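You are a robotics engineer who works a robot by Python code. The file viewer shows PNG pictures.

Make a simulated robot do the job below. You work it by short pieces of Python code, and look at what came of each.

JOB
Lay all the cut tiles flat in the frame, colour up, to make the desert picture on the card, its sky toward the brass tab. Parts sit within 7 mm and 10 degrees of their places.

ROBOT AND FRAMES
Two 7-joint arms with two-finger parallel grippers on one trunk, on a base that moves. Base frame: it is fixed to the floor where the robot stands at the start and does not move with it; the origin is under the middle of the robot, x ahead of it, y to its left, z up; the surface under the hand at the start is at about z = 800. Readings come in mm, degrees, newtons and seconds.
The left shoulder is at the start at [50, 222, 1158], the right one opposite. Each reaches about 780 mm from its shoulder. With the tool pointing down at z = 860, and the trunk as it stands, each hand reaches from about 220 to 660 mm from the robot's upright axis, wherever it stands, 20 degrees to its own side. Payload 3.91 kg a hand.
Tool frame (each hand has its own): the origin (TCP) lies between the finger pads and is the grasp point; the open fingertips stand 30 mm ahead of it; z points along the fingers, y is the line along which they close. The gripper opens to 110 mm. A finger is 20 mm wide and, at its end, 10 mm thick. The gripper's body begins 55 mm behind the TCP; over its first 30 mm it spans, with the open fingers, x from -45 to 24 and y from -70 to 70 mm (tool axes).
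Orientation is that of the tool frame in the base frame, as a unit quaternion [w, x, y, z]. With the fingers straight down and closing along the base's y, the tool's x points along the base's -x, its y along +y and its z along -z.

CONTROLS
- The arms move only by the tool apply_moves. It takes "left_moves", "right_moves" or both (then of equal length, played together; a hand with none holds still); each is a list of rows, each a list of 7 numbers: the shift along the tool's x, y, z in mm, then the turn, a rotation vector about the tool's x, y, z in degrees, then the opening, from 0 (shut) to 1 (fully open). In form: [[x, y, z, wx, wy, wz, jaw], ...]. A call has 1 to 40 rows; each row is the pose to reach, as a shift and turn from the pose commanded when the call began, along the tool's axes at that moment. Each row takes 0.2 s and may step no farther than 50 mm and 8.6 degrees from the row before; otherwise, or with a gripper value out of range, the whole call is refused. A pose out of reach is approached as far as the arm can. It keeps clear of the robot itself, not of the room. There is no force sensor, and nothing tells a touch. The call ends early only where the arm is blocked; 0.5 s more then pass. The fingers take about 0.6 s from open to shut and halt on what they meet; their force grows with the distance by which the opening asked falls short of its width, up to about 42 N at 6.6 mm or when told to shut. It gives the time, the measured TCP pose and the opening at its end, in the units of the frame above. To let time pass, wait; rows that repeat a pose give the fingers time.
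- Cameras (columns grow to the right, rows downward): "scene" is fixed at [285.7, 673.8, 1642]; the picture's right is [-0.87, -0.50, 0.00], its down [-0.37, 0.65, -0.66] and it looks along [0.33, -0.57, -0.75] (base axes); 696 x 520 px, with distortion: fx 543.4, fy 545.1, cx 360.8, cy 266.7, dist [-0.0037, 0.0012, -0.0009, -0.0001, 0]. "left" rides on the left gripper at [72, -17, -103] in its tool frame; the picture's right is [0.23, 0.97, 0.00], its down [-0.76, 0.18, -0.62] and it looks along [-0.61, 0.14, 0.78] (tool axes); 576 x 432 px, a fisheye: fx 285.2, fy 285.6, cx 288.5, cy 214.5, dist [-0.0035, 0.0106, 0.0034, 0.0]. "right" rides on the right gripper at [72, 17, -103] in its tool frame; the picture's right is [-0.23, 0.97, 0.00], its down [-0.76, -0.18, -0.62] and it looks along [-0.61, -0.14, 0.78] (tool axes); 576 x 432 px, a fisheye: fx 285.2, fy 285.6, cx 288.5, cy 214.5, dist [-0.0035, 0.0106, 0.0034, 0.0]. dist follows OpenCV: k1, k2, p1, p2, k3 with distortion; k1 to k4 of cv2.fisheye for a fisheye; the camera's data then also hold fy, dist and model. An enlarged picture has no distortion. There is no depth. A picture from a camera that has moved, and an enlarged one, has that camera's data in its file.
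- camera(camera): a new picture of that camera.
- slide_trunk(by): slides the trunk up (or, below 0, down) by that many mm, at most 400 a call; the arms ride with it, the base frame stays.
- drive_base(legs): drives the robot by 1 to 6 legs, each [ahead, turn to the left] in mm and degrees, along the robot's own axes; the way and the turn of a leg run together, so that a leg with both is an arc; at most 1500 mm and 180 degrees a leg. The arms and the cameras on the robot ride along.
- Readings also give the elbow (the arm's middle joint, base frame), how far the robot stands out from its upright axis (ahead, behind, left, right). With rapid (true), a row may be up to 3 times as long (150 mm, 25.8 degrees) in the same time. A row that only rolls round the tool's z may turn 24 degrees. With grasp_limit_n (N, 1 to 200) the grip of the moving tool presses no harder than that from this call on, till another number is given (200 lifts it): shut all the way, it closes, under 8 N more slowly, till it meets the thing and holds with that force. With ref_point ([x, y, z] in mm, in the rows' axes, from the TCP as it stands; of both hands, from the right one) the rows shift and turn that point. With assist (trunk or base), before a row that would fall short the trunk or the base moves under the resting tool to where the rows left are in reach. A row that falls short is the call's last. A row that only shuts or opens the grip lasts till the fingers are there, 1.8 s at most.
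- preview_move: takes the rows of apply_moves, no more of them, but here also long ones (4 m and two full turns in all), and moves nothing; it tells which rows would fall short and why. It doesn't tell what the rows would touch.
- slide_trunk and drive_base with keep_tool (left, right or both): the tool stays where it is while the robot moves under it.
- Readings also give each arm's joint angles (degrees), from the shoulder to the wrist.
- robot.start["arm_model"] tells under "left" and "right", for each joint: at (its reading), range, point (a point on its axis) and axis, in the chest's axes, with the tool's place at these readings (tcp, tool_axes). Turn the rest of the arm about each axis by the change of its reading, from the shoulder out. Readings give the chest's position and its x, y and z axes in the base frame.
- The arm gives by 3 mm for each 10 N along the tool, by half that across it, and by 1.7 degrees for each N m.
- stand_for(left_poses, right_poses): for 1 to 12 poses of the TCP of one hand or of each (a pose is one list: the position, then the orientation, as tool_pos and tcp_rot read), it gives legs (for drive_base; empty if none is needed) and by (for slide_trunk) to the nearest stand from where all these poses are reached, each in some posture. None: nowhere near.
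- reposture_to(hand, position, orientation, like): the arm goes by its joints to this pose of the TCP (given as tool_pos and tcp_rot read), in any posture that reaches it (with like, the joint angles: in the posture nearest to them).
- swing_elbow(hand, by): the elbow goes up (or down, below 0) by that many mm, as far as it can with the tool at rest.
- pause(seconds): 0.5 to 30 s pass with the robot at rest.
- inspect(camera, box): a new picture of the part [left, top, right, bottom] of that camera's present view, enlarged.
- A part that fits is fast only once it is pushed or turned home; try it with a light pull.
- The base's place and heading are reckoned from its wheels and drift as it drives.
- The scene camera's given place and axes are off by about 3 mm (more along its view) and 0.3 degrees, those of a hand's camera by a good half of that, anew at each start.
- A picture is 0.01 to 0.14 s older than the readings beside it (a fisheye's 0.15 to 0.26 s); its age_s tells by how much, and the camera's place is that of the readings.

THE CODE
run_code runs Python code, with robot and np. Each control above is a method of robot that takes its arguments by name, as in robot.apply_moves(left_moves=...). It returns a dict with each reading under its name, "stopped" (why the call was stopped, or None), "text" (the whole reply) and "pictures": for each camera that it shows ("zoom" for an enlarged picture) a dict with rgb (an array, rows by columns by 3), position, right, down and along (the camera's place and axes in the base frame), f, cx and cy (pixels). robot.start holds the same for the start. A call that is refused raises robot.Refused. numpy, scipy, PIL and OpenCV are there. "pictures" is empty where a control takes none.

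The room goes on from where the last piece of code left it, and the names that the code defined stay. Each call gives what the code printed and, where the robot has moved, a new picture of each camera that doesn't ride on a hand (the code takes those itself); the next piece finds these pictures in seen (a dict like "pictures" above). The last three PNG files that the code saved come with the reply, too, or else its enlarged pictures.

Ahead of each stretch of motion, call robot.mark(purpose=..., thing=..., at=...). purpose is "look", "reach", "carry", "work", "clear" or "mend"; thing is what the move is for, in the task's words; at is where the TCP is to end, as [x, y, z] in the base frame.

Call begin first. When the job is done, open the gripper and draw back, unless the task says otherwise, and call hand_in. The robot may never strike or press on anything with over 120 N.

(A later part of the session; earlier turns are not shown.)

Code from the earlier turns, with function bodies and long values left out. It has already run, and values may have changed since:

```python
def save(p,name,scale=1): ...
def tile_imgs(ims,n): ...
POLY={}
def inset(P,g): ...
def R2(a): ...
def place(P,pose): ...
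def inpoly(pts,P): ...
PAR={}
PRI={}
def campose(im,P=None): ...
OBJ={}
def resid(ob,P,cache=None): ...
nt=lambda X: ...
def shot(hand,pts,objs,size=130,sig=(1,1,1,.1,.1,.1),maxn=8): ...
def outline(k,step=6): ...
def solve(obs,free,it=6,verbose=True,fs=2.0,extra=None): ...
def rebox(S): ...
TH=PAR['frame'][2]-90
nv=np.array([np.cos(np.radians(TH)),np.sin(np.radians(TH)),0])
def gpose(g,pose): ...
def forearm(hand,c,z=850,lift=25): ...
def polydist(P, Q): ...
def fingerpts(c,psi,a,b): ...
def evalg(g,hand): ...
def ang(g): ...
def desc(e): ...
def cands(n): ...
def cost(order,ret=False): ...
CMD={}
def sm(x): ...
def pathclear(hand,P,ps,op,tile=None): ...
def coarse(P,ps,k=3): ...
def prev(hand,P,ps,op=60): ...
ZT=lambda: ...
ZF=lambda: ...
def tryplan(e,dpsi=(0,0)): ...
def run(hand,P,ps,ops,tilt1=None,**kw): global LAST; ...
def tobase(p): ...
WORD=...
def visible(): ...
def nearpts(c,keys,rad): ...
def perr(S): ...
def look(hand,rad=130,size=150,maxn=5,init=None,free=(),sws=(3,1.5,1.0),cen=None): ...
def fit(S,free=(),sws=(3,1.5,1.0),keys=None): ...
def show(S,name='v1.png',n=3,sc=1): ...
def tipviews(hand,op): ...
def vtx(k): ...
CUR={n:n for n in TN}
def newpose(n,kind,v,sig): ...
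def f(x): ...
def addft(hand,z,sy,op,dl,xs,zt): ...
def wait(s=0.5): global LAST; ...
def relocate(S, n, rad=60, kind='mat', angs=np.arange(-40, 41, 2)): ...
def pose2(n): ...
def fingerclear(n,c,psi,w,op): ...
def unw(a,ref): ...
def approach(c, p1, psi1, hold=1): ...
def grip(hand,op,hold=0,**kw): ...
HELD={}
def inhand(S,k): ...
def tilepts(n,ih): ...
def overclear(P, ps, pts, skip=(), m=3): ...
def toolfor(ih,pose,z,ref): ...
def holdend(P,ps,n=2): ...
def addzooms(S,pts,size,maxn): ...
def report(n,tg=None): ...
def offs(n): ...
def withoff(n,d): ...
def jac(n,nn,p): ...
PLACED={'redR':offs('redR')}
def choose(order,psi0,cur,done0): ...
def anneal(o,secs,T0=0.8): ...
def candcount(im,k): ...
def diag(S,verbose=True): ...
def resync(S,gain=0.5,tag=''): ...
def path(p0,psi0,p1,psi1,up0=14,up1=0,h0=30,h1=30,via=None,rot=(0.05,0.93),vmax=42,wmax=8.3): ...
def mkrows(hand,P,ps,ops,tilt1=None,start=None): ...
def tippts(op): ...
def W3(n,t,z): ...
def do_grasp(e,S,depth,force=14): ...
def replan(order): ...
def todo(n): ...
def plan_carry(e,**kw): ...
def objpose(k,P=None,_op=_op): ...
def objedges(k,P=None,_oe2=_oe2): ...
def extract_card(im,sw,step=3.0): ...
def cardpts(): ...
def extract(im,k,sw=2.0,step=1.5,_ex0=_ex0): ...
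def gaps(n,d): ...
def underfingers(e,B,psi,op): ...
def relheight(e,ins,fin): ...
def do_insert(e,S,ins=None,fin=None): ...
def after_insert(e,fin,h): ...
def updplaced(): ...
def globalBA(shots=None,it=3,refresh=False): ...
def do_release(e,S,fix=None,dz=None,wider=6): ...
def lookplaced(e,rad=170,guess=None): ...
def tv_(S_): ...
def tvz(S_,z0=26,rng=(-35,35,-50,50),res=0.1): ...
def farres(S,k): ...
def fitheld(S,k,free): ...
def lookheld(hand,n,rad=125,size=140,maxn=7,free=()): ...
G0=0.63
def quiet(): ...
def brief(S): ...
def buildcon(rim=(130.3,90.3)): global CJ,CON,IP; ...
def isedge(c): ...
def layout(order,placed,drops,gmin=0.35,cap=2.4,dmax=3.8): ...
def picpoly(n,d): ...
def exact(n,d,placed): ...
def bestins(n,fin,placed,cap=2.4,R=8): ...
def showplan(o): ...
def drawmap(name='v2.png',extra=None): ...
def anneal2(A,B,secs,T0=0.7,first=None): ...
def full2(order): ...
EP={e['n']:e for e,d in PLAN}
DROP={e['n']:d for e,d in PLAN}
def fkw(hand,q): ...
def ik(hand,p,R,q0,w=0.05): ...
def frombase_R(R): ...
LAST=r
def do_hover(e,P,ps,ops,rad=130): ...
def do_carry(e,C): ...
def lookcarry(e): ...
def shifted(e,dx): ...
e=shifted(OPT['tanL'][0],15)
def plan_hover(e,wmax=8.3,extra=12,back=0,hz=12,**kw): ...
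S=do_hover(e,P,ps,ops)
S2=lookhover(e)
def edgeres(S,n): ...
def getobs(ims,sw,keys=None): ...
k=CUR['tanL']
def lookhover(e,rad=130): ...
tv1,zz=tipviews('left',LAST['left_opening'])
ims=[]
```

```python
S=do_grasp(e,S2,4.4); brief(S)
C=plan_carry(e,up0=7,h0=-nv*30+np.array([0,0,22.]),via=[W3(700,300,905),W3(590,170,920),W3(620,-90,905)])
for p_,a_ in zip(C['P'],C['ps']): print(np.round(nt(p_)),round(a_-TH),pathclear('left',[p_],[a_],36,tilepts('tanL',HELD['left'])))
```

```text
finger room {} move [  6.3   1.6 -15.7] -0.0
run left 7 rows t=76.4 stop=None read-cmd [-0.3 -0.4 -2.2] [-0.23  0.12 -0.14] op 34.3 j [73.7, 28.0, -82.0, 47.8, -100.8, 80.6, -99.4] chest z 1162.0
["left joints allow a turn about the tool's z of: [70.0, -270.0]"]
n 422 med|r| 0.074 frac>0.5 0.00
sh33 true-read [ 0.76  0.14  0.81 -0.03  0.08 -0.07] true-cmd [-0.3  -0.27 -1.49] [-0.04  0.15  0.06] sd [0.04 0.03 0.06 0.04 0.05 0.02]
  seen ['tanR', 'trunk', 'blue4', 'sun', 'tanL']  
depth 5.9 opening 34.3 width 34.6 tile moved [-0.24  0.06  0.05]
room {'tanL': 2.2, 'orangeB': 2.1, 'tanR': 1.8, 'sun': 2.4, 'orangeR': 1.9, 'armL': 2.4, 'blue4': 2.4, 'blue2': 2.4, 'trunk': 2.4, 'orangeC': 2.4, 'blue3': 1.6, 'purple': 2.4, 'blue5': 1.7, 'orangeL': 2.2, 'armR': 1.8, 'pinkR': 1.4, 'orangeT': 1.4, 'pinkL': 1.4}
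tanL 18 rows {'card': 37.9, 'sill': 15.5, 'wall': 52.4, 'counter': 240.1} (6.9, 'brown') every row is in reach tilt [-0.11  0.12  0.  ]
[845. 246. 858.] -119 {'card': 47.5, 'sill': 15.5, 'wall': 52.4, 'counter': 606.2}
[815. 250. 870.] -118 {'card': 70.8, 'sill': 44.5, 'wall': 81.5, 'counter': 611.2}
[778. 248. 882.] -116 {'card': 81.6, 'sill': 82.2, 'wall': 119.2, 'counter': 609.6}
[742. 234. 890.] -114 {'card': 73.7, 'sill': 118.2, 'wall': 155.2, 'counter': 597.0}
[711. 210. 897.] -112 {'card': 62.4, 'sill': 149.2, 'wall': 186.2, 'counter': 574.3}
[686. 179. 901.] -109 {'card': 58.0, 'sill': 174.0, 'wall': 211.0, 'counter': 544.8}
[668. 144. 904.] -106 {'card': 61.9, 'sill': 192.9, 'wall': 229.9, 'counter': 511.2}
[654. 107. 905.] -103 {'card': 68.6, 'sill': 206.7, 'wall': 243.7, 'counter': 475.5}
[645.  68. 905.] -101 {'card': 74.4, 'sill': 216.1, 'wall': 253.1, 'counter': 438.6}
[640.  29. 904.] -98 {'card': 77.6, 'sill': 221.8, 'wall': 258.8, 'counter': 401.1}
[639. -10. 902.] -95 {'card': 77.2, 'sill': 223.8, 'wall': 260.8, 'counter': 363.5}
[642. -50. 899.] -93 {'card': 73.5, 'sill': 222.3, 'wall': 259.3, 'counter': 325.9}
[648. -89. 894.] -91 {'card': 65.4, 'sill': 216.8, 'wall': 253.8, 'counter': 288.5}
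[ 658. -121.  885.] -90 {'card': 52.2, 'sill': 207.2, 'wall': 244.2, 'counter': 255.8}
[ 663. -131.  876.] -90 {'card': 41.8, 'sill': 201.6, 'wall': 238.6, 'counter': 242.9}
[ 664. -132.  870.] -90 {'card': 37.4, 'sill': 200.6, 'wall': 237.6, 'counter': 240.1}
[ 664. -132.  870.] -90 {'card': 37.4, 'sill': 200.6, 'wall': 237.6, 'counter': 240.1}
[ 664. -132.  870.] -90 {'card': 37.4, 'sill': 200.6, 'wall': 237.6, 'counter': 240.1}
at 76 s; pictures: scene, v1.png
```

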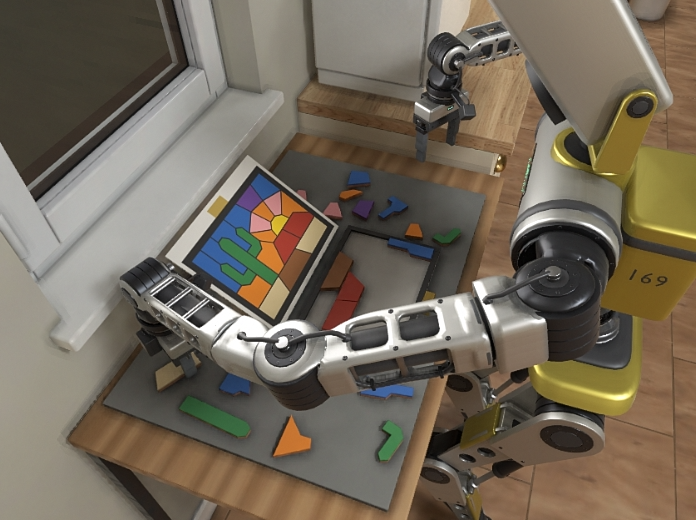

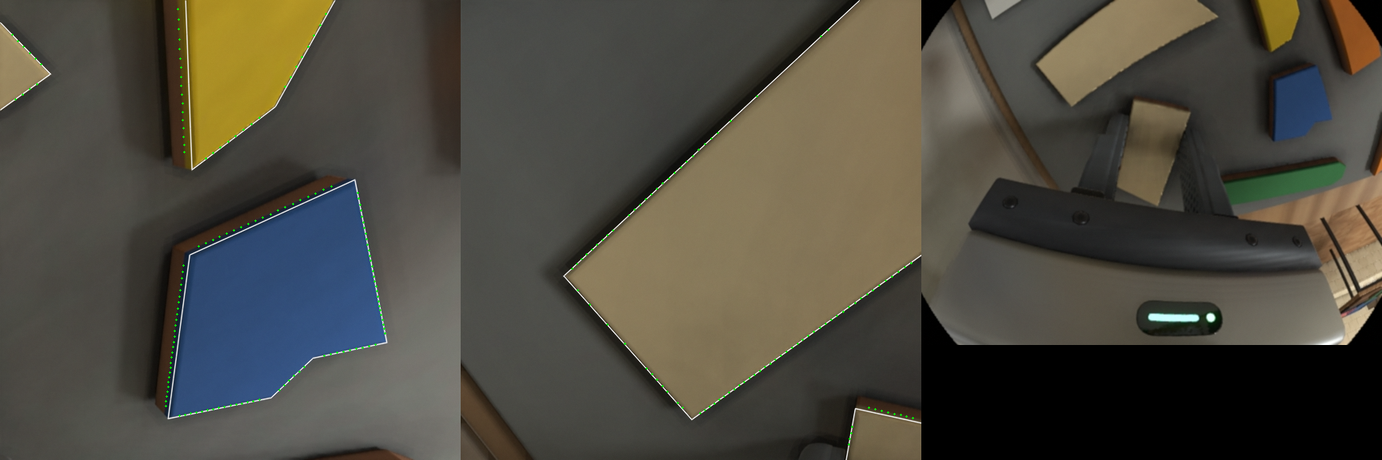

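```python
S=do_carry(e,C); brief(S)
def planins(e,fin=None,R=5):
    n=e['n']; L=replan(todo(n)); fin=L[n][0] if fin is None else np.array(fin,float); d,cx,cp_=bestins(n,fin,PLACED,R=R)
    print('final',fin.round(1),{k:round(v,1) for k,v in exact(n,fin,PLACED).items()},'LP ins',L[n][1].round(1),'best ins',d.round(1),{k:round(v,1) for k,v in exact(n,d,PLACED).items()},'path %.1f'%cp_); return d,fin
ins,fin=planins(e)
```

```text
run left 18 rows t=80.1 stop=None read-cmd [ 0.3 -0.3 -3.2] [-0.01  0.28 -0.04] op 34.2 j [70.5, -6.6, -86.3, 72.9, -109.9, 89.9, -11.3] chest z 1162.0
["left joints allow a turn about the tool's z of: [160.0, -200.0]"]
n 1214 med|r| 0.062 frac>0.5 0.01
sh34 true-read [ 1.35 -0.52 -0.13 -0.03 -0.   -0.17] true-cmd [ 0.62 -0.18 -2.21] [ 0.13  0.27 -0.02] sd [0.02 0.02 0.02 0.02 0.01 0.01]
  no slip (0.17)
  seen ['pinkL', 'blue3', 'orangeT', 'armR', 'blue1', 'tanL']  
tanL off (picture x,y) [0.85 5.78] turn -0.02 worst corner 5.85 bottom above floor 11.65..12.05
room {'tanL': 2.2, 'orangeB': 1.9, 'tanR': 1.8, 'sun': 2.4, 'orangeR': 1.9, 'armL': 2.4, 'blue4': 2.4, 'blue2': 2.4, 'trunk': 2.4, 'orangeC': 2.4, 'blue3': 1.6, 'purple': 2.4, 'blue5': 1.7, 'orangeL': 2.2, 'armR': 1.8, 'pinkR': 1.4, 'orangeT': 1.4, 'pinkL': 1.4}
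final [ 0.2 -0.8 -0. ] {'rim': 0.4, 'brown': 0.4} LP ins [ 1.   6.2 -0. ] best ins [1.2 7.5 0. ] {'rim': 2.4, 'brown': 2.4} path 0.4
at 81 s; pictures: scene, v1.png
```

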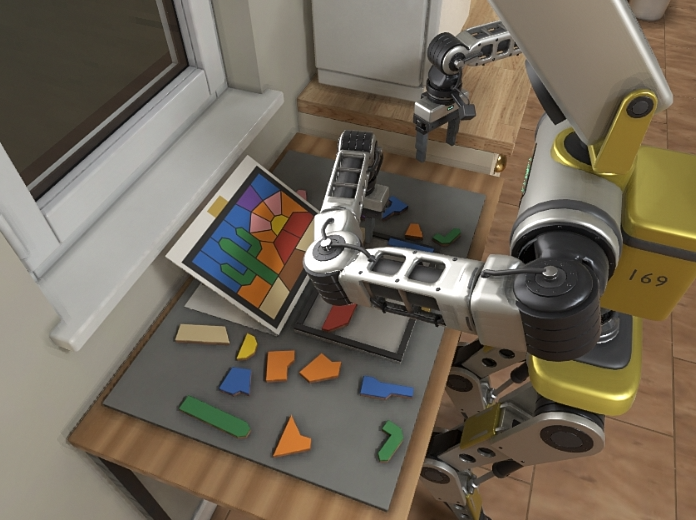

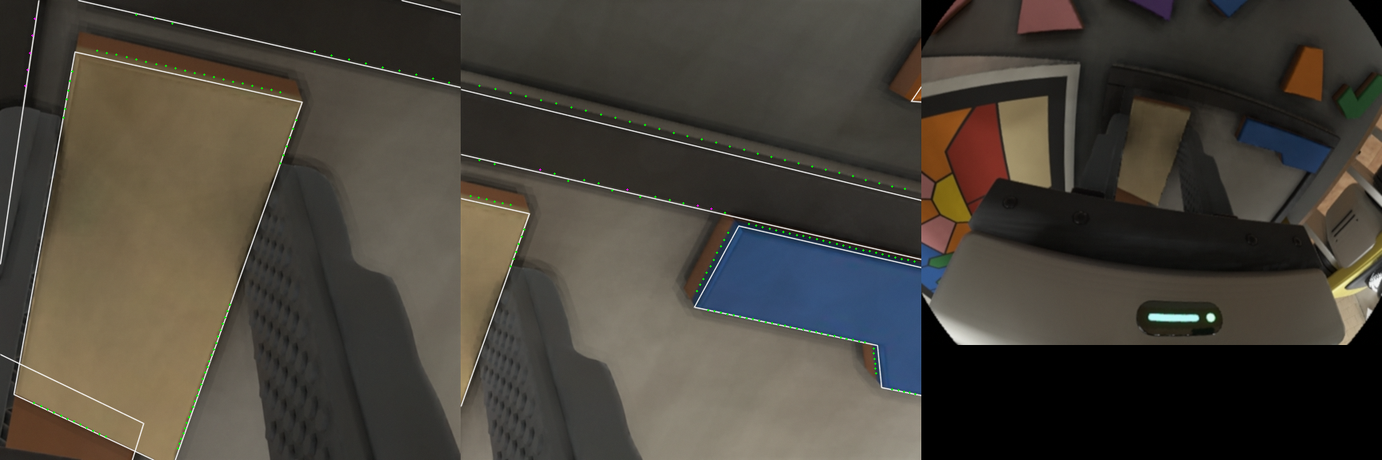

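```python
def do_insert(e,S,ins,fin,gain=0.55,hadd=0):
    hand=e['hand'];n=e['n']; resync(S,gain,'placehover'); c=CMD[hand]; fin=np.array(fin,float); ins=np.array(ins,float); h,what=relheight(e,ins,fin); h+=hadd
    print('insert',ins.round(1),{k:round(v,1) for k,v in exact(n,ins,PLACED).items()},'final',fin.round(1),'height %.1f'%h,what)
    B,psi,tl=toolfor(HELD[hand],withoff(n,ins),ZF()+h,c['psi']); B2,psi2,_=toolfor(HELD[hand],withoff(n,fin),ZF()+h,c['psi'])
    P,ps=approach(c,B,psi,hold=0); d=np.linalg.norm(B2-B)
    if d>0.3:
        fs=[0.6,1] if d<5 else [0.3,0.7,0.93,1]
        P=np.r_[P,[B+(B2-B)*f for f in fs]]; ps=np.r_[ps,[psi+(psi2-psi)*f for f in fs]]
    P,ps=holdend(P,ps,2); robot.mark(purpose='carry',thing=WORD[n],at=tobase(B2)); run(hand,P,ps,0,tl)
    return after_insert(e,fin,h)
S=do_insert(e,S,[1.1,6.5,0],[-0.1,-0.8,0],hadd=0.3); brief(S)
```

```text
insert [1.1 6.5 0. ] {'rim': 2.3, 'brown': 2.2} final [-0.1 -0.8  0. ] height 2.1 ['rim']
run left 11 rows t=82.9 stop=None read-cmd [-1.6  0.7  0. ] [ 0.11 -0.12 -0.2 ] op 34.2 j [69.9, -6.8, -87.0, 71.1, -110.5, 88.4, -12.5] chest z 1162.0
["left joints allow a turn about the tool's z of: [160.0, -200.0]"]
n 1211 med|r| 0.066 frac>0.5 0.02
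sh35 true-read [ 1.63  0.26 -0.47 -0.02 -0.02 -0.04] true-cmd [-0.73  0.75  0.1 ] [ 0.02 -0.09 -0.02] sd [0.02 0.02 0.03 0.02 0.01 0.01]
  no slip (0.17)
  seen ['pinkL', 'blue3', 'orangeT', 'armR', 'pinkR', 'blue1', 'tanL']  
tanL off (picture x,y) [ 0.76 -0.27] turn -0.02 worst corner 0.82 bottom above floor 2.18..2.24
error to aim [ 0.86  0.53 -0.02] gaps {'brown': 0.0, 'rim': 0.6}
at 83 s; pictures: scene, v1.png
```

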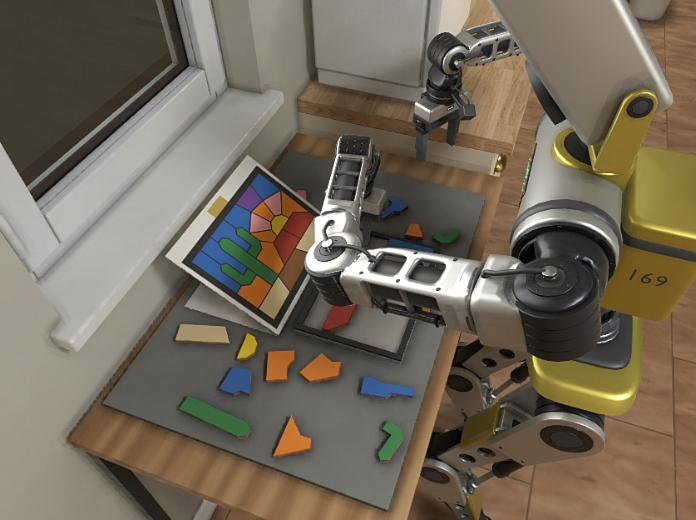

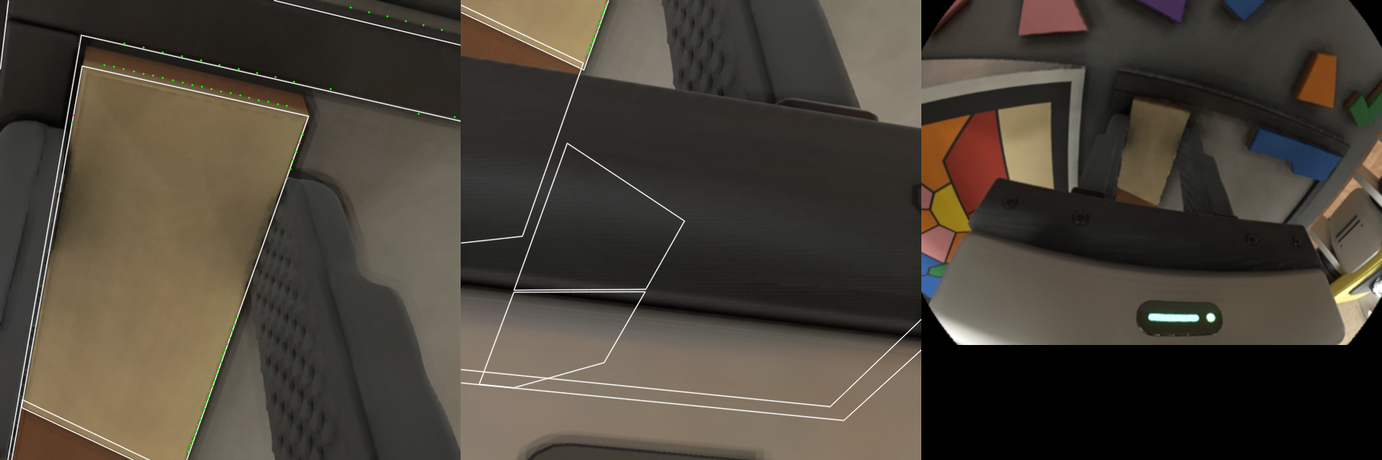

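```python
S=do_release(e,S,fix=[-0.1,-1.0,0],dz=-0.2); brief(S)
e=EP['orangeB']; P,ps,ops=plan_hover(e,via=[W3(630,60,915)],extra=14)
```

```text
run left 5 rows t=84.0 stop=None read-cmd [-0.2  1.  -2.2] [ 0.1  -0.05 -0.19] op 40.2 j [70.0, -7.0, -87.0, 70.7, -110.5, 88.4, -12.8] chest z 1162.0
["left joints allow a turn about the tool's z of: [160.0, -200.0]"]
n 1630 med|r| 0.074 frac>0.5 0.01
sh36 true-read [ 0.65  1.22 -1.48 -0.05  0.04 -0.02] true-cmd [-0.02  0.14  0.09] [-0.01 -0.02 -0.02] sd [0.02 0.02 0.02 0.02 0.01 0.01]
  seen ['pinkL', 'blue3', 'orangeT', 'armR', 'pinkR', 'blue1', 'tanL']  
tanL off (picture x,y) [ 0.22 -1.1 ] turn -0.05 worst corner 1.16 bottom above floor -0.00..0.00
gaps {'brown': 0.3, 'rim': -0.2}
orangeB 19 rows {'card': 24.0, 'sill': 132.2, 'wall': 169.2, 'counter': 240.1} (12.0, 'orangeB') every row is in reach
at 84 s; pictures: scene, v1.png
```

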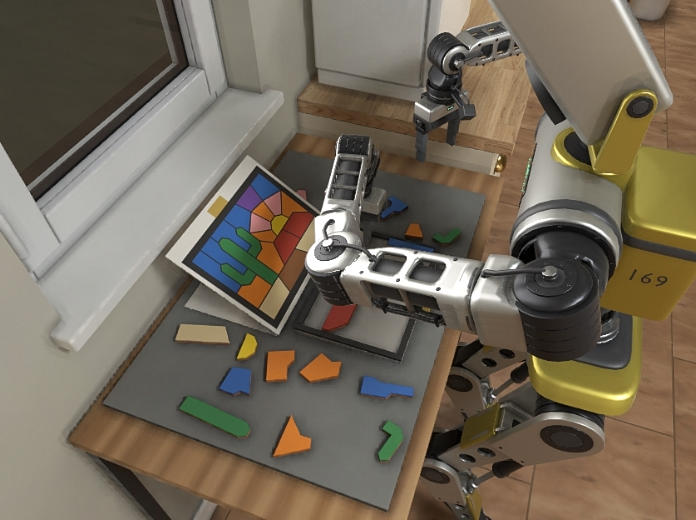

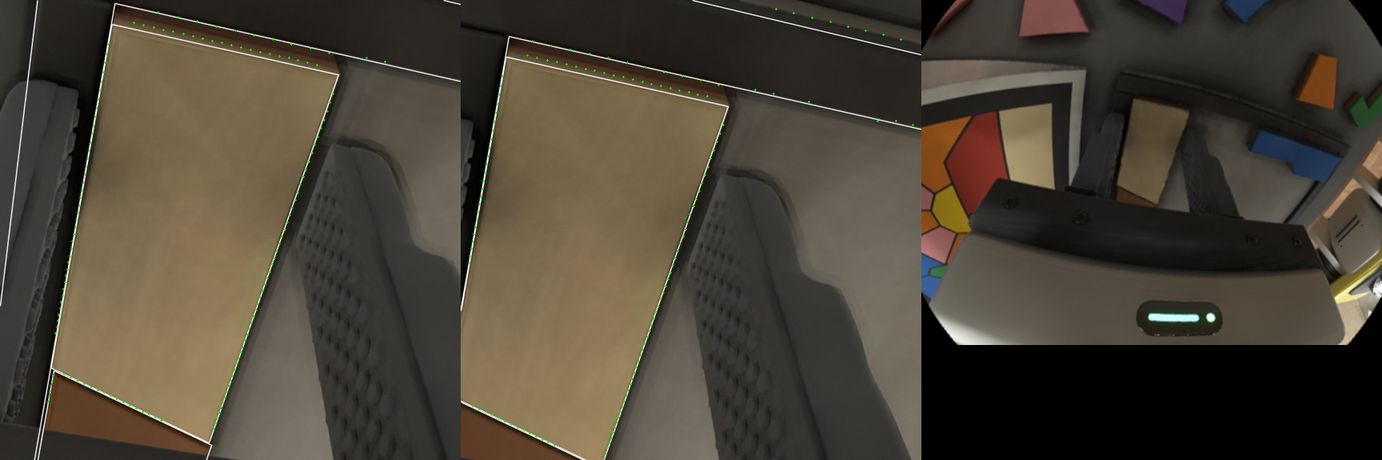

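```python
assert e['hok']; S=do_hover(e,P,ps,ops); print(S['ok'])
if S['ok']:
    _rs=resync
    def do_grasp(e,S,depth,force=14,gain=0.5):
        hand=e['hand']; n=e['n']; resync(S,gain,'pickhover'); c=CMD[hand]
        a,psi=gpose(e,pose2(n)); psi=unw(psi,c['psi']); op=c['op']; fc=fingerclear(n,a,psi,e['w'],op); A=np.r_[a,objpose(CUR[n])[0][2]+10+30-depth]
        print('finger room',fc,'move',(A-c['p']).round(1),round(psi-c['psi'],1)); assert min(list(fc.values())+[9])>2.0
        P,ps=approach(c,A,psi,hold=0); assert min(pathclear(hand,P,ps,op).values())>6
        P,ps=holdend(P,ps,2); ops=np.r_[np.full(len(P)-1,op),0]
        robot.mark(purpose='reach',thing=WORD[n],at=tobase(A))
        run(hand,P,ps,ops,[0,0,0],grasp_limit_n=force); return lookgrasp(e)
    def lookgrasp(e):
        hand=e['hand']; n=e['n']; k=newpose(n,'mat',pose2(n),[3,3,6]); c=CMD[hand]; rad=120
        keys=[q for q in visible() if q=='frame' or np.linalg.norm(objpose(q)[0][:2]-c['p'][:2])<rad+90]
        S=shot(hand,outline(k,4),keys,size=140,maxn=2,sig=(1.5,1.5,1.5,.15,.15,.15)); S['cmd']=dict(c); addzooms(S,nearpts(c['p'],keys,rad),150,3); addzooms(S,cardpts(),150,1)
        fit(S,[k]); S['diag']=diag(S)
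        HELD[hand]=inhand(S,k); print('depth %.1f'%(40-HELD[hand][0][2]),'opening',LAST[hand+'_opening'],'width %.1f'%e['w'],'tile moved',(PAR[k]-PRI[k][0]).round(2),'match %.2f'%S['diag'].get(n,0))
        resync(S,0.4,'grasp'); return S
    S=do_grasp(e,S,4.4); C=plan_carry(e,via=[W3(610,40,900)])
brief(S)
```

```text
run left 19 rows t=88.0 stop=None read-cmd [-0.2  0.7 -1.7] [-0.07  0.22  0.08] op 70.1 j [58.2, 47.6, -69.4, 103.3, -111.0, 91.2, 74.3] chest z 1162.0
["left joints allow a turn about the tool's z of: [250.0, -100.0]"]
n 766 med|r| 0.079 frac>0.5 0.00
sh37 true-read [ 1.03 -0.09  0.6   0.11  0.01 -0.08] true-cmd [ 0.03  0.33 -1.63] [0.13 0.17 0.09] sd [0.02 0.03 0.04 0.03 0.03 0.01]
  seen ['tanR', 'blue4', 'sun', 'orangeB', 'orangeR'] POOR {'tanR': 0.47}
tile change [ 0.07  0.11 -0.  ] match 1.00
False
at 89 s; pictures: scene, v1.png
```

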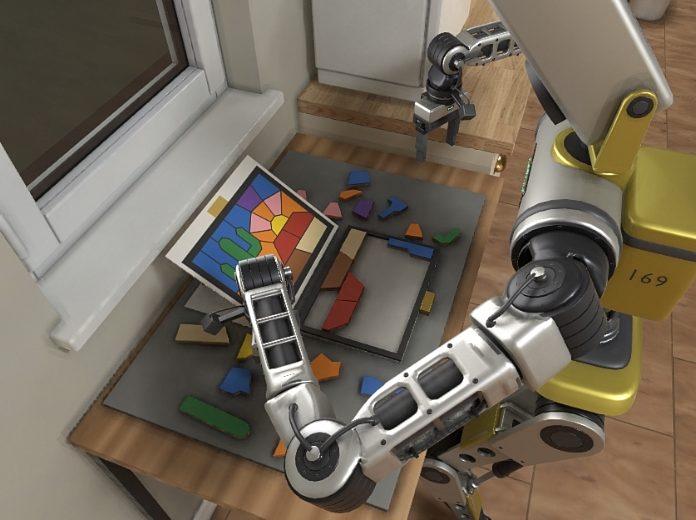

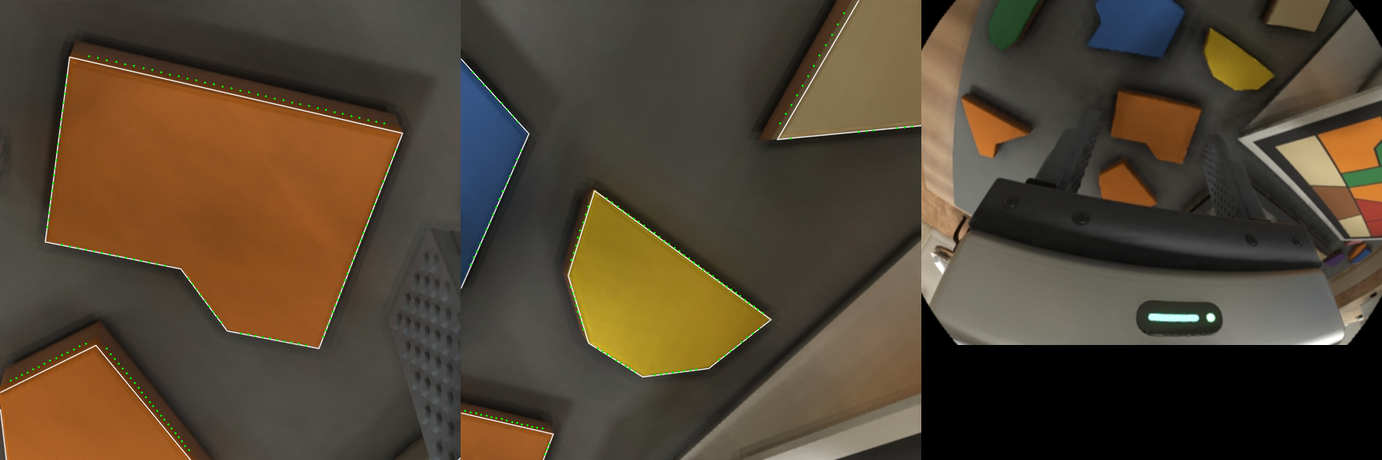

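```python
def do_grasp(e,S,depth,force=14,gain=0.5):
    hand=e['hand']; n=e['n']; resync(S,gain,'pickhover'); c=CMD[hand]
    a,psi=gpose(e,pose2(n)); psi=unw(psi,c['psi']); op=c['op']; fc=fingerclear(n,a,psi,e['w'],op); A=np.r_[a,objpose(CUR[n])[0][2]+10+30-depth]
    print('finger room',fc,'move',(A-c['p']).round(1),round(psi-c['psi'],1)); assert min(list(fc.values())+[9])>2.0
    P,ps=approach(c,A,psi,hold=0); assert min(pathclear(hand,P,ps,op).values())>6
    P,ps=holdend(P,ps,2); ops=np.r_[np.full(len(P)-1,op),0]
    robot.mark(purpose='reach',thing=WORD[n],at=tobase(A))
    run(hand,P,ps,ops,[0,0,0],grasp_limit_n=force); return lookgrasp(e)
def lookgrasp(e):
    hand=e['hand']; n=e['n']; k=newpose(n,'mat',pose2(n),[3,3,6]); c=CMD[hand]; rad=120
    keys=[q for q in visible() if q=='frame' or np.linalg.norm(objpose(q)[0][:2]-c['p'][:2])<rad+90]
    S=shot(hand,outline(k,4),keys,size=140,maxn=2,sig=(1.5,1.5,1.5,.15,.15,.15)); S['cmd']=dict(c); addzooms(S,nearpts(c['p'],keys,rad),150,3); addzooms(S,cardpts(),150,1)
    fit(S,[k]); S['diag']=diag(S)
    HELD[hand]=inhand(S,k); print('depth %.1f'%(40-HELD[hand][0][2]),'opening',LAST[hand+'_opening'],'width %.1f'%e['w'],'tile moved',(PAR[k]-PRI[k][0]).round(2),'match %.2f'%S['diag'].get(n,0))
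    resync(S,0.4,'grasp'); return S
S=do_grasp(e,S,4.3); C=plan_carry(e,via=[W3(610,40,900)]); brief(S)
```

```text
finger room {} move [  0.1  -0.1 -15.5] -0.0
run left 7 rows t=91.1 stop=None read-cmd [-0.7 -0.1 -1.2] [-0.26  0.05 -0.17] op 56.2 j [56.7, 47.4, -70.0, 102.4, -112.2, 89.1, 73.7] chest z 1162.0
["left joints allow a turn about the tool's z of: [250.0, -100.0]"]
n 635 med|r| 0.085 frac>0.5 0.00
sh38 true-read [ 0.68  0.8  -0.44  0.08  0.03 -0.02] true-cmd [-0.23 -0.08  0.14] [-0.29  0.03 -0.01] sd [0.02 0.03 0.04 0.03 0.04 0.01]
  seen ['blue4', 'sun', 'orangeR', 'orangeB']  
depth 4.2 opening 56.2 width 56.6 tile moved [-0.02 -0.06  0.07] match 1.00
room {'orangeB': 2.0, 'tanR': 1.8, 'sun': 2.4, 'orangeR': 1.9, 'armL': 2.4, 'blue4': 2.4, 'blue2': 2.4, 'trunk': 2.4, 'orangeC': 2.4, 'blue3': 1.5, 'purple': 2.4, 'blue5': 1.7, 'orangeL': 2.2, 'armR': 1.8, 'pinkR': 1.4, 'orangeT': 1.4, 'pinkL': 1.4}
orangeB 13 rows {'card': 31.3, 'sill': 132.3, 'wall': 169.3, 'counter': 282.7} (9.2, 'blue1') every row is in reach tilt [-0.26  0.14  0.  ]
at 91 s; pictures: scene, v1.png
```

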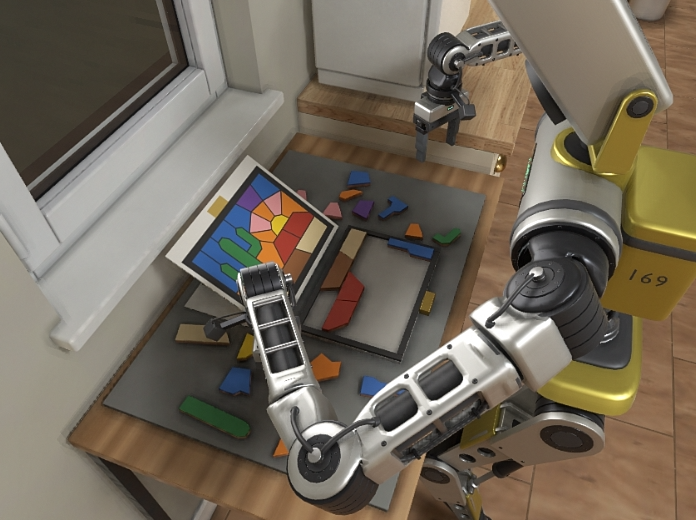

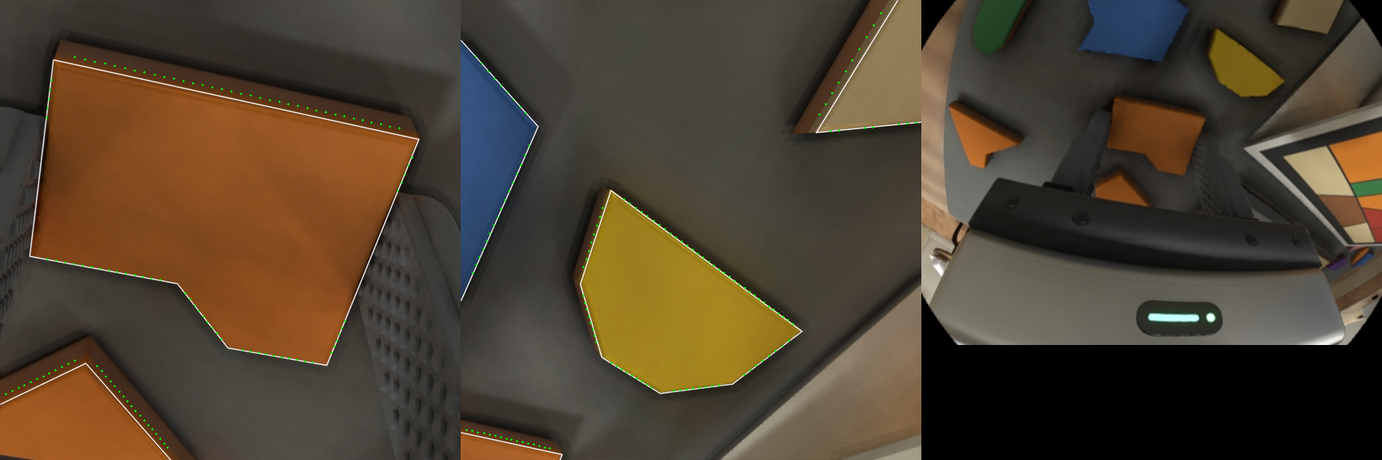

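```python
S=do_carry(e,C); brief(S); ins,fin=planins(e)
```

```text
run left 13 rows t=93.8 stop=None read-cmd [ 0.6 -0.3 -0.6] [-0.06 -0.4  -0.2 ] op 56.2 j [64.3, -4.6, -81.2, 83.1, -117.1, 96.5, 83.6] chest z 1162.0
["left joints allow a turn about the tool's z of: [260.0, -100.0]"]
n 1668 med|r| 0.090 frac>0.5 0.03
sh39 true-read [ 0.09  0.29 -0.41  0.06  0.14 -0.05] true-cmd [ 0.08 -1.12  0.84] [-0.05 -0.31 -0.1 ] sd [0.04 0.04 0.04 0.02 0.03 0.01]
  no slip (0.11)
  seen ['blue5', 'orangeL', 'pinkL', 'purple', 'blue3', 'redR', 'brown', 'redL', 'blue1', 'tanL', 'orangeB']  
orangeB off (picture x,y) [-0.29 -0.37] turn -0.10 worst corner 0.53 bottom above floor 14.71..15.00
room {'orangeB': 1.9, 'tanR': 1.7, 'sun': 2.4, 'orangeR': 1.9, 'armL': 2.4, 'blue4': 2.4, 'blue2': 2.4, 'trunk': 2.4, 'orangeC': 2.4, 'blue3': 1.8, 'purple': 2.4, 'blue5': 1.8, 'orangeL': 2.2, 'armR': 1.9, 'pinkR': 1.4, 'orangeT': 1.4, 'pinkL': 1.4}
final [-0.8 -1.5 -0. ] {'rim': 0.4, 'blue1': 3.2, 'tanL': 0.6} LP ins [ 0.8 -0.2 -0. ] best ins [ 0.8 -0.2 -0.1] {'rim': 1.9, 'blue1': 1.9, 'tanL': 1.9} path 0.4
at 94 s; pictures: scene, v1.png
```

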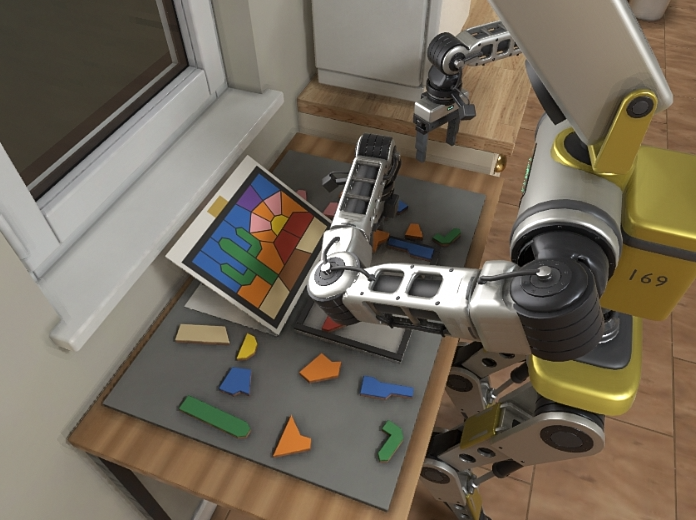

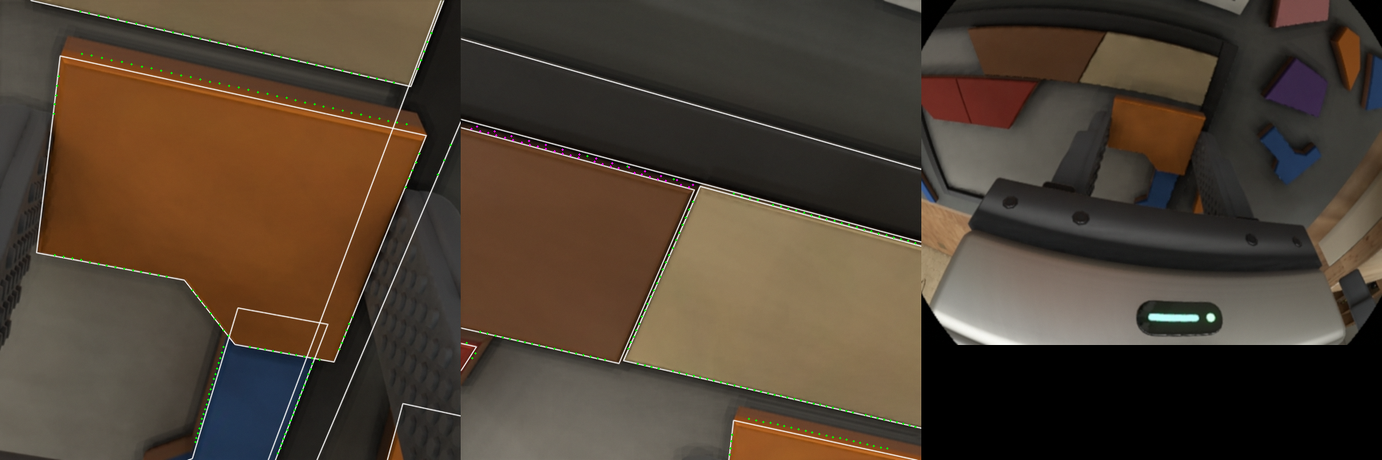

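```python
def do_pre(e,S,ins,z=11.4,gain=0.6):
    hand=e['hand'];n=e['n']; resync(S,gain,'placehover'); c=CMD[hand]
    B,psi,tl=toolfor(HELD[hand],withoff(n,np.array(ins,float)),ZF()+z,c['psi']); d=B-c['p']
    P=np.array([c['p']+d*[0.7,0.7,0.3],c['p']+d*[1,1,0.75],B,B,B]); ps=c['psi']+(psi-c['psi'])*np.array([0.7,1,1,1,1])
    robot.mark(purpose='carry',thing=WORD[n],at=tobase(B-[0,0,z-(5 if DROP[n] else 0.5)])); run(hand,P,ps,0,tl); S=lookcarry(e)
    o=offs(n); print('error to ins',(o-ins).round(2),{k:round(v,1) for k,v in exact(n,o,PLACED).items()}); return S
ins=np.array([1.6,-0.15,0]); print(exact('orangeB',ins,PLACED))
S=do_pre(e,S,ins); brief(S)
```

```text
{'rim': 2.780000000000001, 'blue1': 1.8750806553853288, 'tanL': 1.9521924820504564}
run left 5 rows t=95.4 stop=None read-cmd [ 0.2 -0.3 -1.7] [ 0.02 -0.05 -0.2 ] op 56.2 j [64.0, -4.4, -81.4, 82.8, -117.0, 96.3, 83.3] chest z 1162.0
["left joints allow a turn about the tool's z of: [260.0, -100.0]"]
n 1497 med|r| 0.086 frac>0.5 0.02
sh40 true-read [ 0.51  0.45  0.48  0.08  0.15 -0.11] true-cmd [ 0.12 -0.13  0.19] [ 0.07  0.13 -0.08] sd [0.04 0.04 0.03 0.02 0.03 0.01]
  no slip (0.09)
  seen ['blue5', 'orangeL', 'pinkL', 'purple', 'blue3', 'redR', 'brown', 'redL', 'blue1', 'tanL', 'orangeB']  
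orangeB off (picture x,y) [ 1.51 -0.17] turn -0.08 worst corner 1.56 bottom above floor 11.50..11.66
error to ins [-0.09 -0.02 -0.08] {'rim': 2.7, 'blue1': 1.9, 'tanL': 2.1}
at 95 s; pictures: scene, v1.png
```

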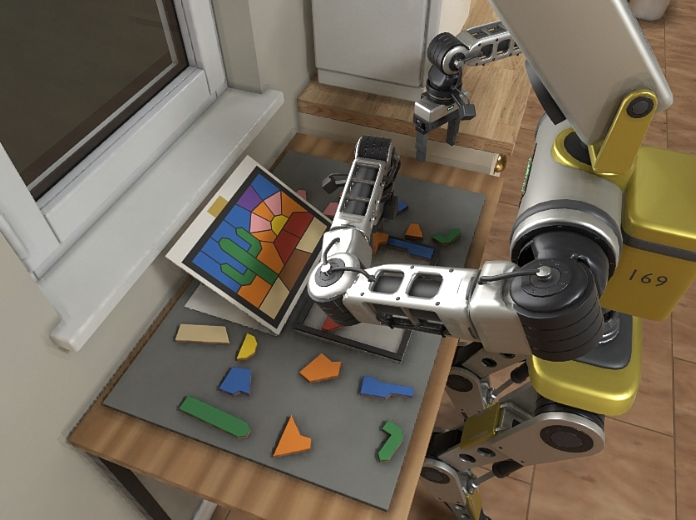

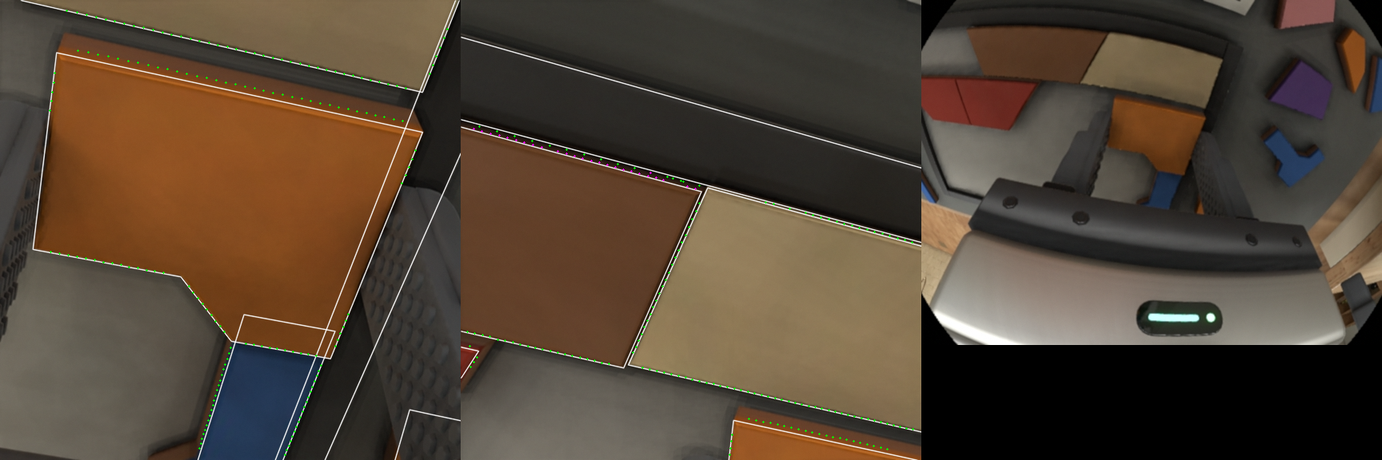

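```python
S=do_insert(e,S,ins,[-0.9,-1.7,0],gain=0.7,hadd=0.2); brief(S)
```

```text
insert [ 1.6 -0.2  0. ] {'rim': 2.8, 'blue1': 1.9, 'tanL': 2.0} final [-0.9 -1.7  0. ] height 0.5 ['rim']
run left 9 rows t=97.3 stop=None read-cmd [-1.4  1.9 -1.3] [ 0.03 -0.16 -0.2 ] op 56.2 j [63.2, -4.6, -82.3, 81.6, -117.8, 94.9, 82.7] chest z 1162.0
["left joints allow a turn about the tool's z of: [260.0, -110.0]"]
n 1326 med|r| 0.093 frac>0.5 0.09
sh41 true-read [ 1.91  0.29 -0.22 -0.04  0.18 -0.1 ] true-cmd [-0.72  0.85 -0.32] [ 0.03  0.18 -0.15] sd [0.03 0.04 0.03 0.02 0.03 0.01]
  no slip (0.11)
  seen ['blue5', 'orangeL', 'pinkL', 'purple', 'blue3', 'redR', 'brown', 'redL', 'tanL', 'orangeB']  
orangeB off (picture x,y) [ 0.1  -1.02] turn -0.15 worst corner 1.10 bottom above floor 0.09..0.26
  moved? redR [ 0.51  1.35 -0.16] [ 0.51  1.03 -0.09]
  moved? redL [ 0.48  1.37 -0.05] [ 0.47  1.05 -0.11]
error to aim [ 1.    0.68 -0.15] gaps {'blue1': 2.6, 'tanL': 1.5, 'rim': 1.0}
at 97 s; pictures: scene, v1.png
```

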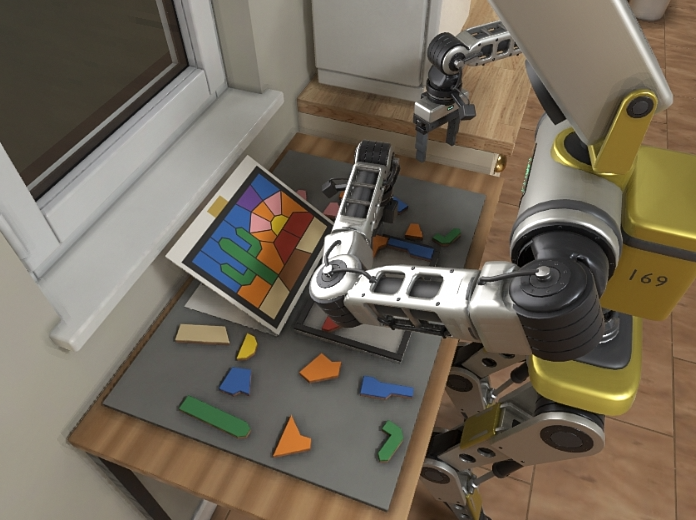

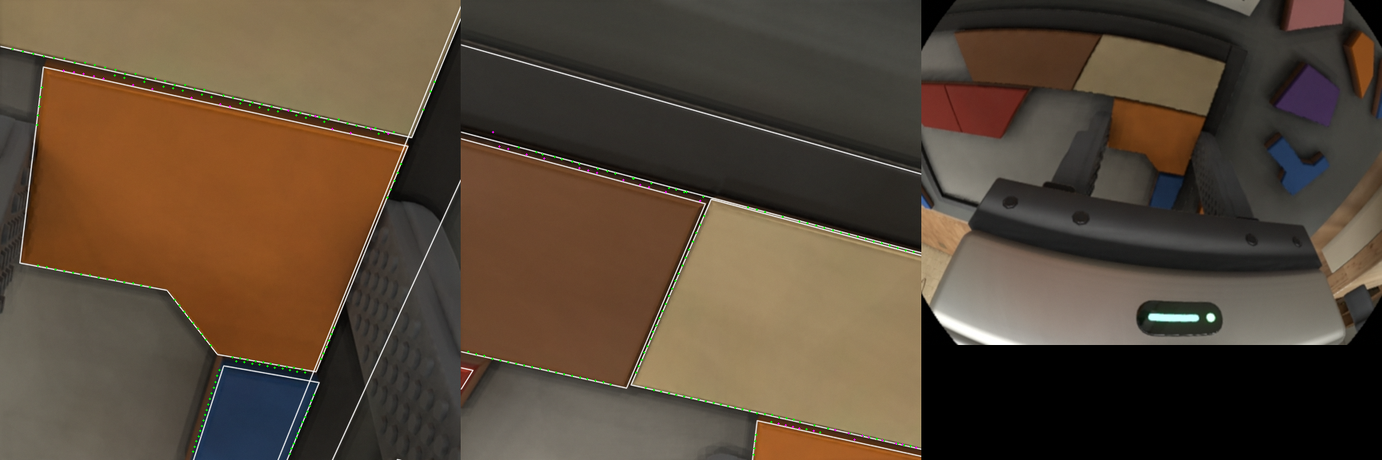

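```python
def jointfilter(o):
    k=o['k']; im=o['im']; isf=k=='frame'
    if not isf and OBJ[k]['kind']=='mat': return o
    m=np.ones(len(o['e']),bool) if isf else o['near'].copy()
    if not m.any(): return o
    c0,Rc=campose(im,PAR); t,Ro=objpose(k); A,d,nn,L,H,tc,rr=objedges(k); D=o['d']@Rc.T; X=c0+D*((t[2]+H-(0 if isf else tc)-c0[2])/D[:,2])[:,None]; N=(np.c_[nn[o['e']],np.zeros(len(X))]@Ro.T)[:,:2]
    bad=np.zeros(len(X),bool)
    for k2 in im['objs']:
        if k2==k or k2=='frame' or OBJ[k2]['kind']=='mat': continue
        t2,R2_=objpose(k2)
        if t2[2]+10<t[2]+H-4.5: continue
        Q=objedges(k2)[0]@R2_[:2,:2].T+t2[:2]
        for s in(1.,2.5,4.5): bad|=inpoly(X[:,:2]+N*s,Q)
    keep=~(bad&m)
    if keep.sum()<3: return None
    for q in('e','uv','d','w','near'): o[q]=o[q][keep]
    return o
def getobs(ims,sw,keys=None):
    out=[]
    for im in ims:
        for k in im['objs']:
            if keys is None or k in keys:
                o=extract(im,k,sw)
                if o and k!='frame' and OBJ[k]['name'][:3] in('tan','bro'):
                    o['w']=np.where(o['near'],0.02 if sw>1.3 else 0.3,o['w'])
                if o: o=jointfilter(o)
                if o: out.append(o)
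        if keys is None or 'card' in keys:
            o=extract_card(im,sw)
            if o: out.append(o)
    return out
fr=[CUR[q] for q in PLACED]
for k in fr: PRI[k]=(PAR[k].copy(),np.array([.5,.5,.3]))
fit(S,fr,sws=(1.0,0.9)); report('orangeB'); updplaced(); print({k:v.round(2) for k,v in PLACED.items()}); show(S,sc=0.7)
```

```text
n 1200 med|r| 0.074 frac>0.5 0.06
sh41 true-read [ 1.68  0.2  -0.21 -0.    0.1  -0.03] true-cmd [-0.96  0.76 -0.31] [ 0.07  0.11 -0.07] sd [0.06 0.05 0.03 0.02 0.03 0.02]
orangeB off (picture x,y) [ 0.07 -0.83] turn -0.08 worst corner 0.87 bottom above floor 0.11..0.26
  moved? redR [ 0.51  1.03 -0.09] [ 0.51  1.45 -0.09]
  moved? brown [-0.58 -0.86 -0.23] [-0.44 -0.53 -0.21]
  moved? redL [ 0.47  1.05 -0.11] [ 0.51  1.36 -0.06]
{'redR': array([ 0.51,  1.45, -0.09]), 'brown': array([-0.44, -0.53, -0.21]), 'redL': array([ 0.51,  1.36, -0.06]), 'blue1': array([-1.22,  0.33, -0.2 ]), 'tanL': array([-0.1 , -1.12, -0.2 ])}
at 97 s; pictures: v1.png
```

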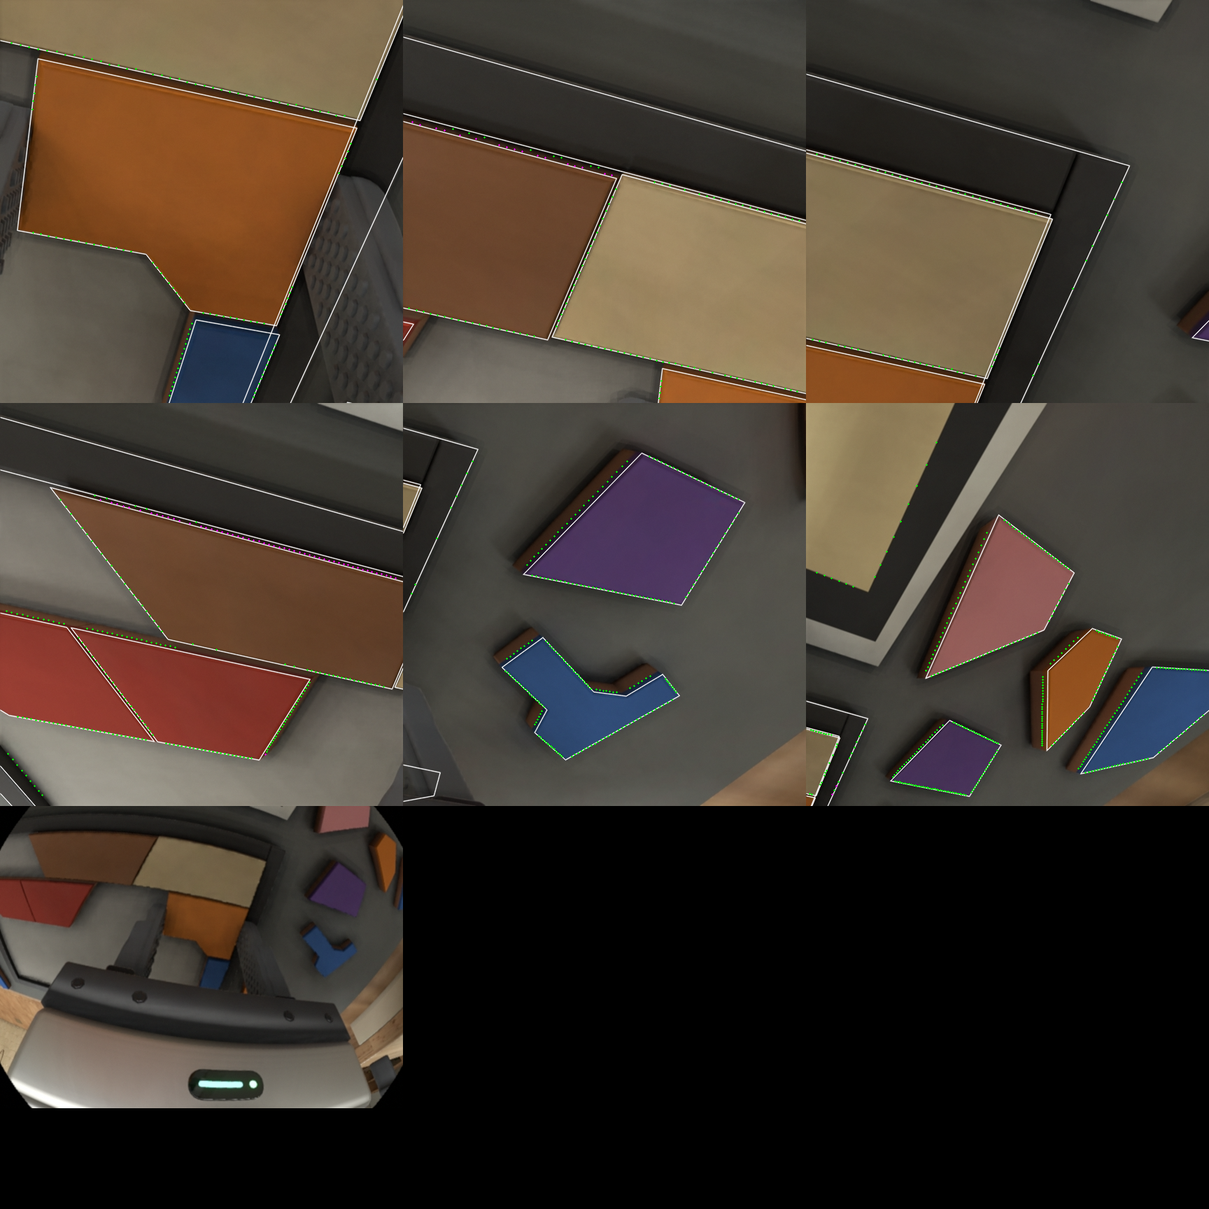

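```python
def setoff(n,d): PAR[CUR[n]]=withoff(n,np.array(d,float)); PLACED[n]=offs(n)
setoff('blue1',[-1.22,0.8,-0.03])
_go=getobs
def getobs(ims,sw,keys=None,_go=_go):
    out=_go(ims,sw,keys)
    for o in out:
        if o['k'] not in('frame','card') and OBJ[o['k']]['name']=='brown': o['w']=np.where(o['near'],0.02,o['w'])
    return out
S=do_release(e,S,fix=[-1.0,-2.0,0],dz=0); brief(S); print({k:v.round(2) for k,v in PLACED.items()})
e=EP['tanR']; print(desc(e)); a,psi=gpose(e,pose2('tanR')); Q=(place(inset(POLY['tanR'],G0),pose2('tanR'))-a)@R2(psi); print(Q.round(1),np.round(nt(np.r_[a,0])))
for dz in(0,4,8,12,16): print(dz,pathclear('left',[np.r_[a,ZT()+26+dz]],[psi],110))
```

```text
run left 5 rows t=98.6 stop=None read-cmd [-1.4 -0.2  0.4] [-0.03 -0.13 -0.14] op 62.2 j [63.3, -4.8, -82.2, 81.1, -117.7, 94.8, 82.4] chest z 1162.0
["left joints allow a turn about the tool's z of: [260.0, -110.0]"]
n 1649 med|r| 0.074 frac>0.5 0.09
sh42 true-read [ 0.41 -1.   -0.21  0.07  0.07  0.06] true-cmd [-0.14  0.03  0.03] [ 0.02 -0.01 -0.02] sd [0.03 0.04 0.03 0.01 0.02 0.01]
  seen ['blue5', 'orangeL', 'pinkL', 'purple', 'blue3', 'redR', 'brown', 'redL', 'tanL', 'orangeB']  
orangeB off (picture x,y) [-1.01 -1.88] turn -0.18 worst corner 2.25 bottom above floor -0.01..-0.00
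gaps {'blue1': 3.9, 'tanL': 0.4, 'rim': -0.1}
{'redR': array([ 0.67,  1.72, -0.02]), 'brown': array([-0.32, -0.38, -0.2 ]), 'redL': array([ 0.48,  1.58, -0.1 ]), 'blue1': array([-1.29,  0.8 , -0.11]), 'tanL': array([-0.1 , -1.1 , -0.07]), 'orangeB': array([-1.01, -1.88, -0.18])}
tanR a0 f1 vtx w98 off-13 psi 106>-180 j 126>-107 D553 cl {'card': 15, 'sill': 19} near {} nb ['brown', 'redL', 'redR'] rim
[[-30.9  33.8]
 [-30.9 -49.2]
 [  3.8 -49.2]
 [  3.8  49.2]] [845. 192.   0.]
0 {'card': 15.4, 'sill': 19.4, 'wall': 39.2, 'counter': 600.4}
4 {'card': 16.9, 'sill': 17.4, 'wall': 39.2, 'counter': 600.6}
8 {'card': 18.4, 'sill': 16.1, 'wall': 39.2, 'counter': 600.8}
12 {'card': 19.9, 'sill': 15.8, 'wall': 39.2, 'counter': 601.1}
16 {'card': 21.4, 'sill': 15.8, 'wall': 39.2, 'counter': 601.4}
at 99 s; pictures: scene, v1.png
```

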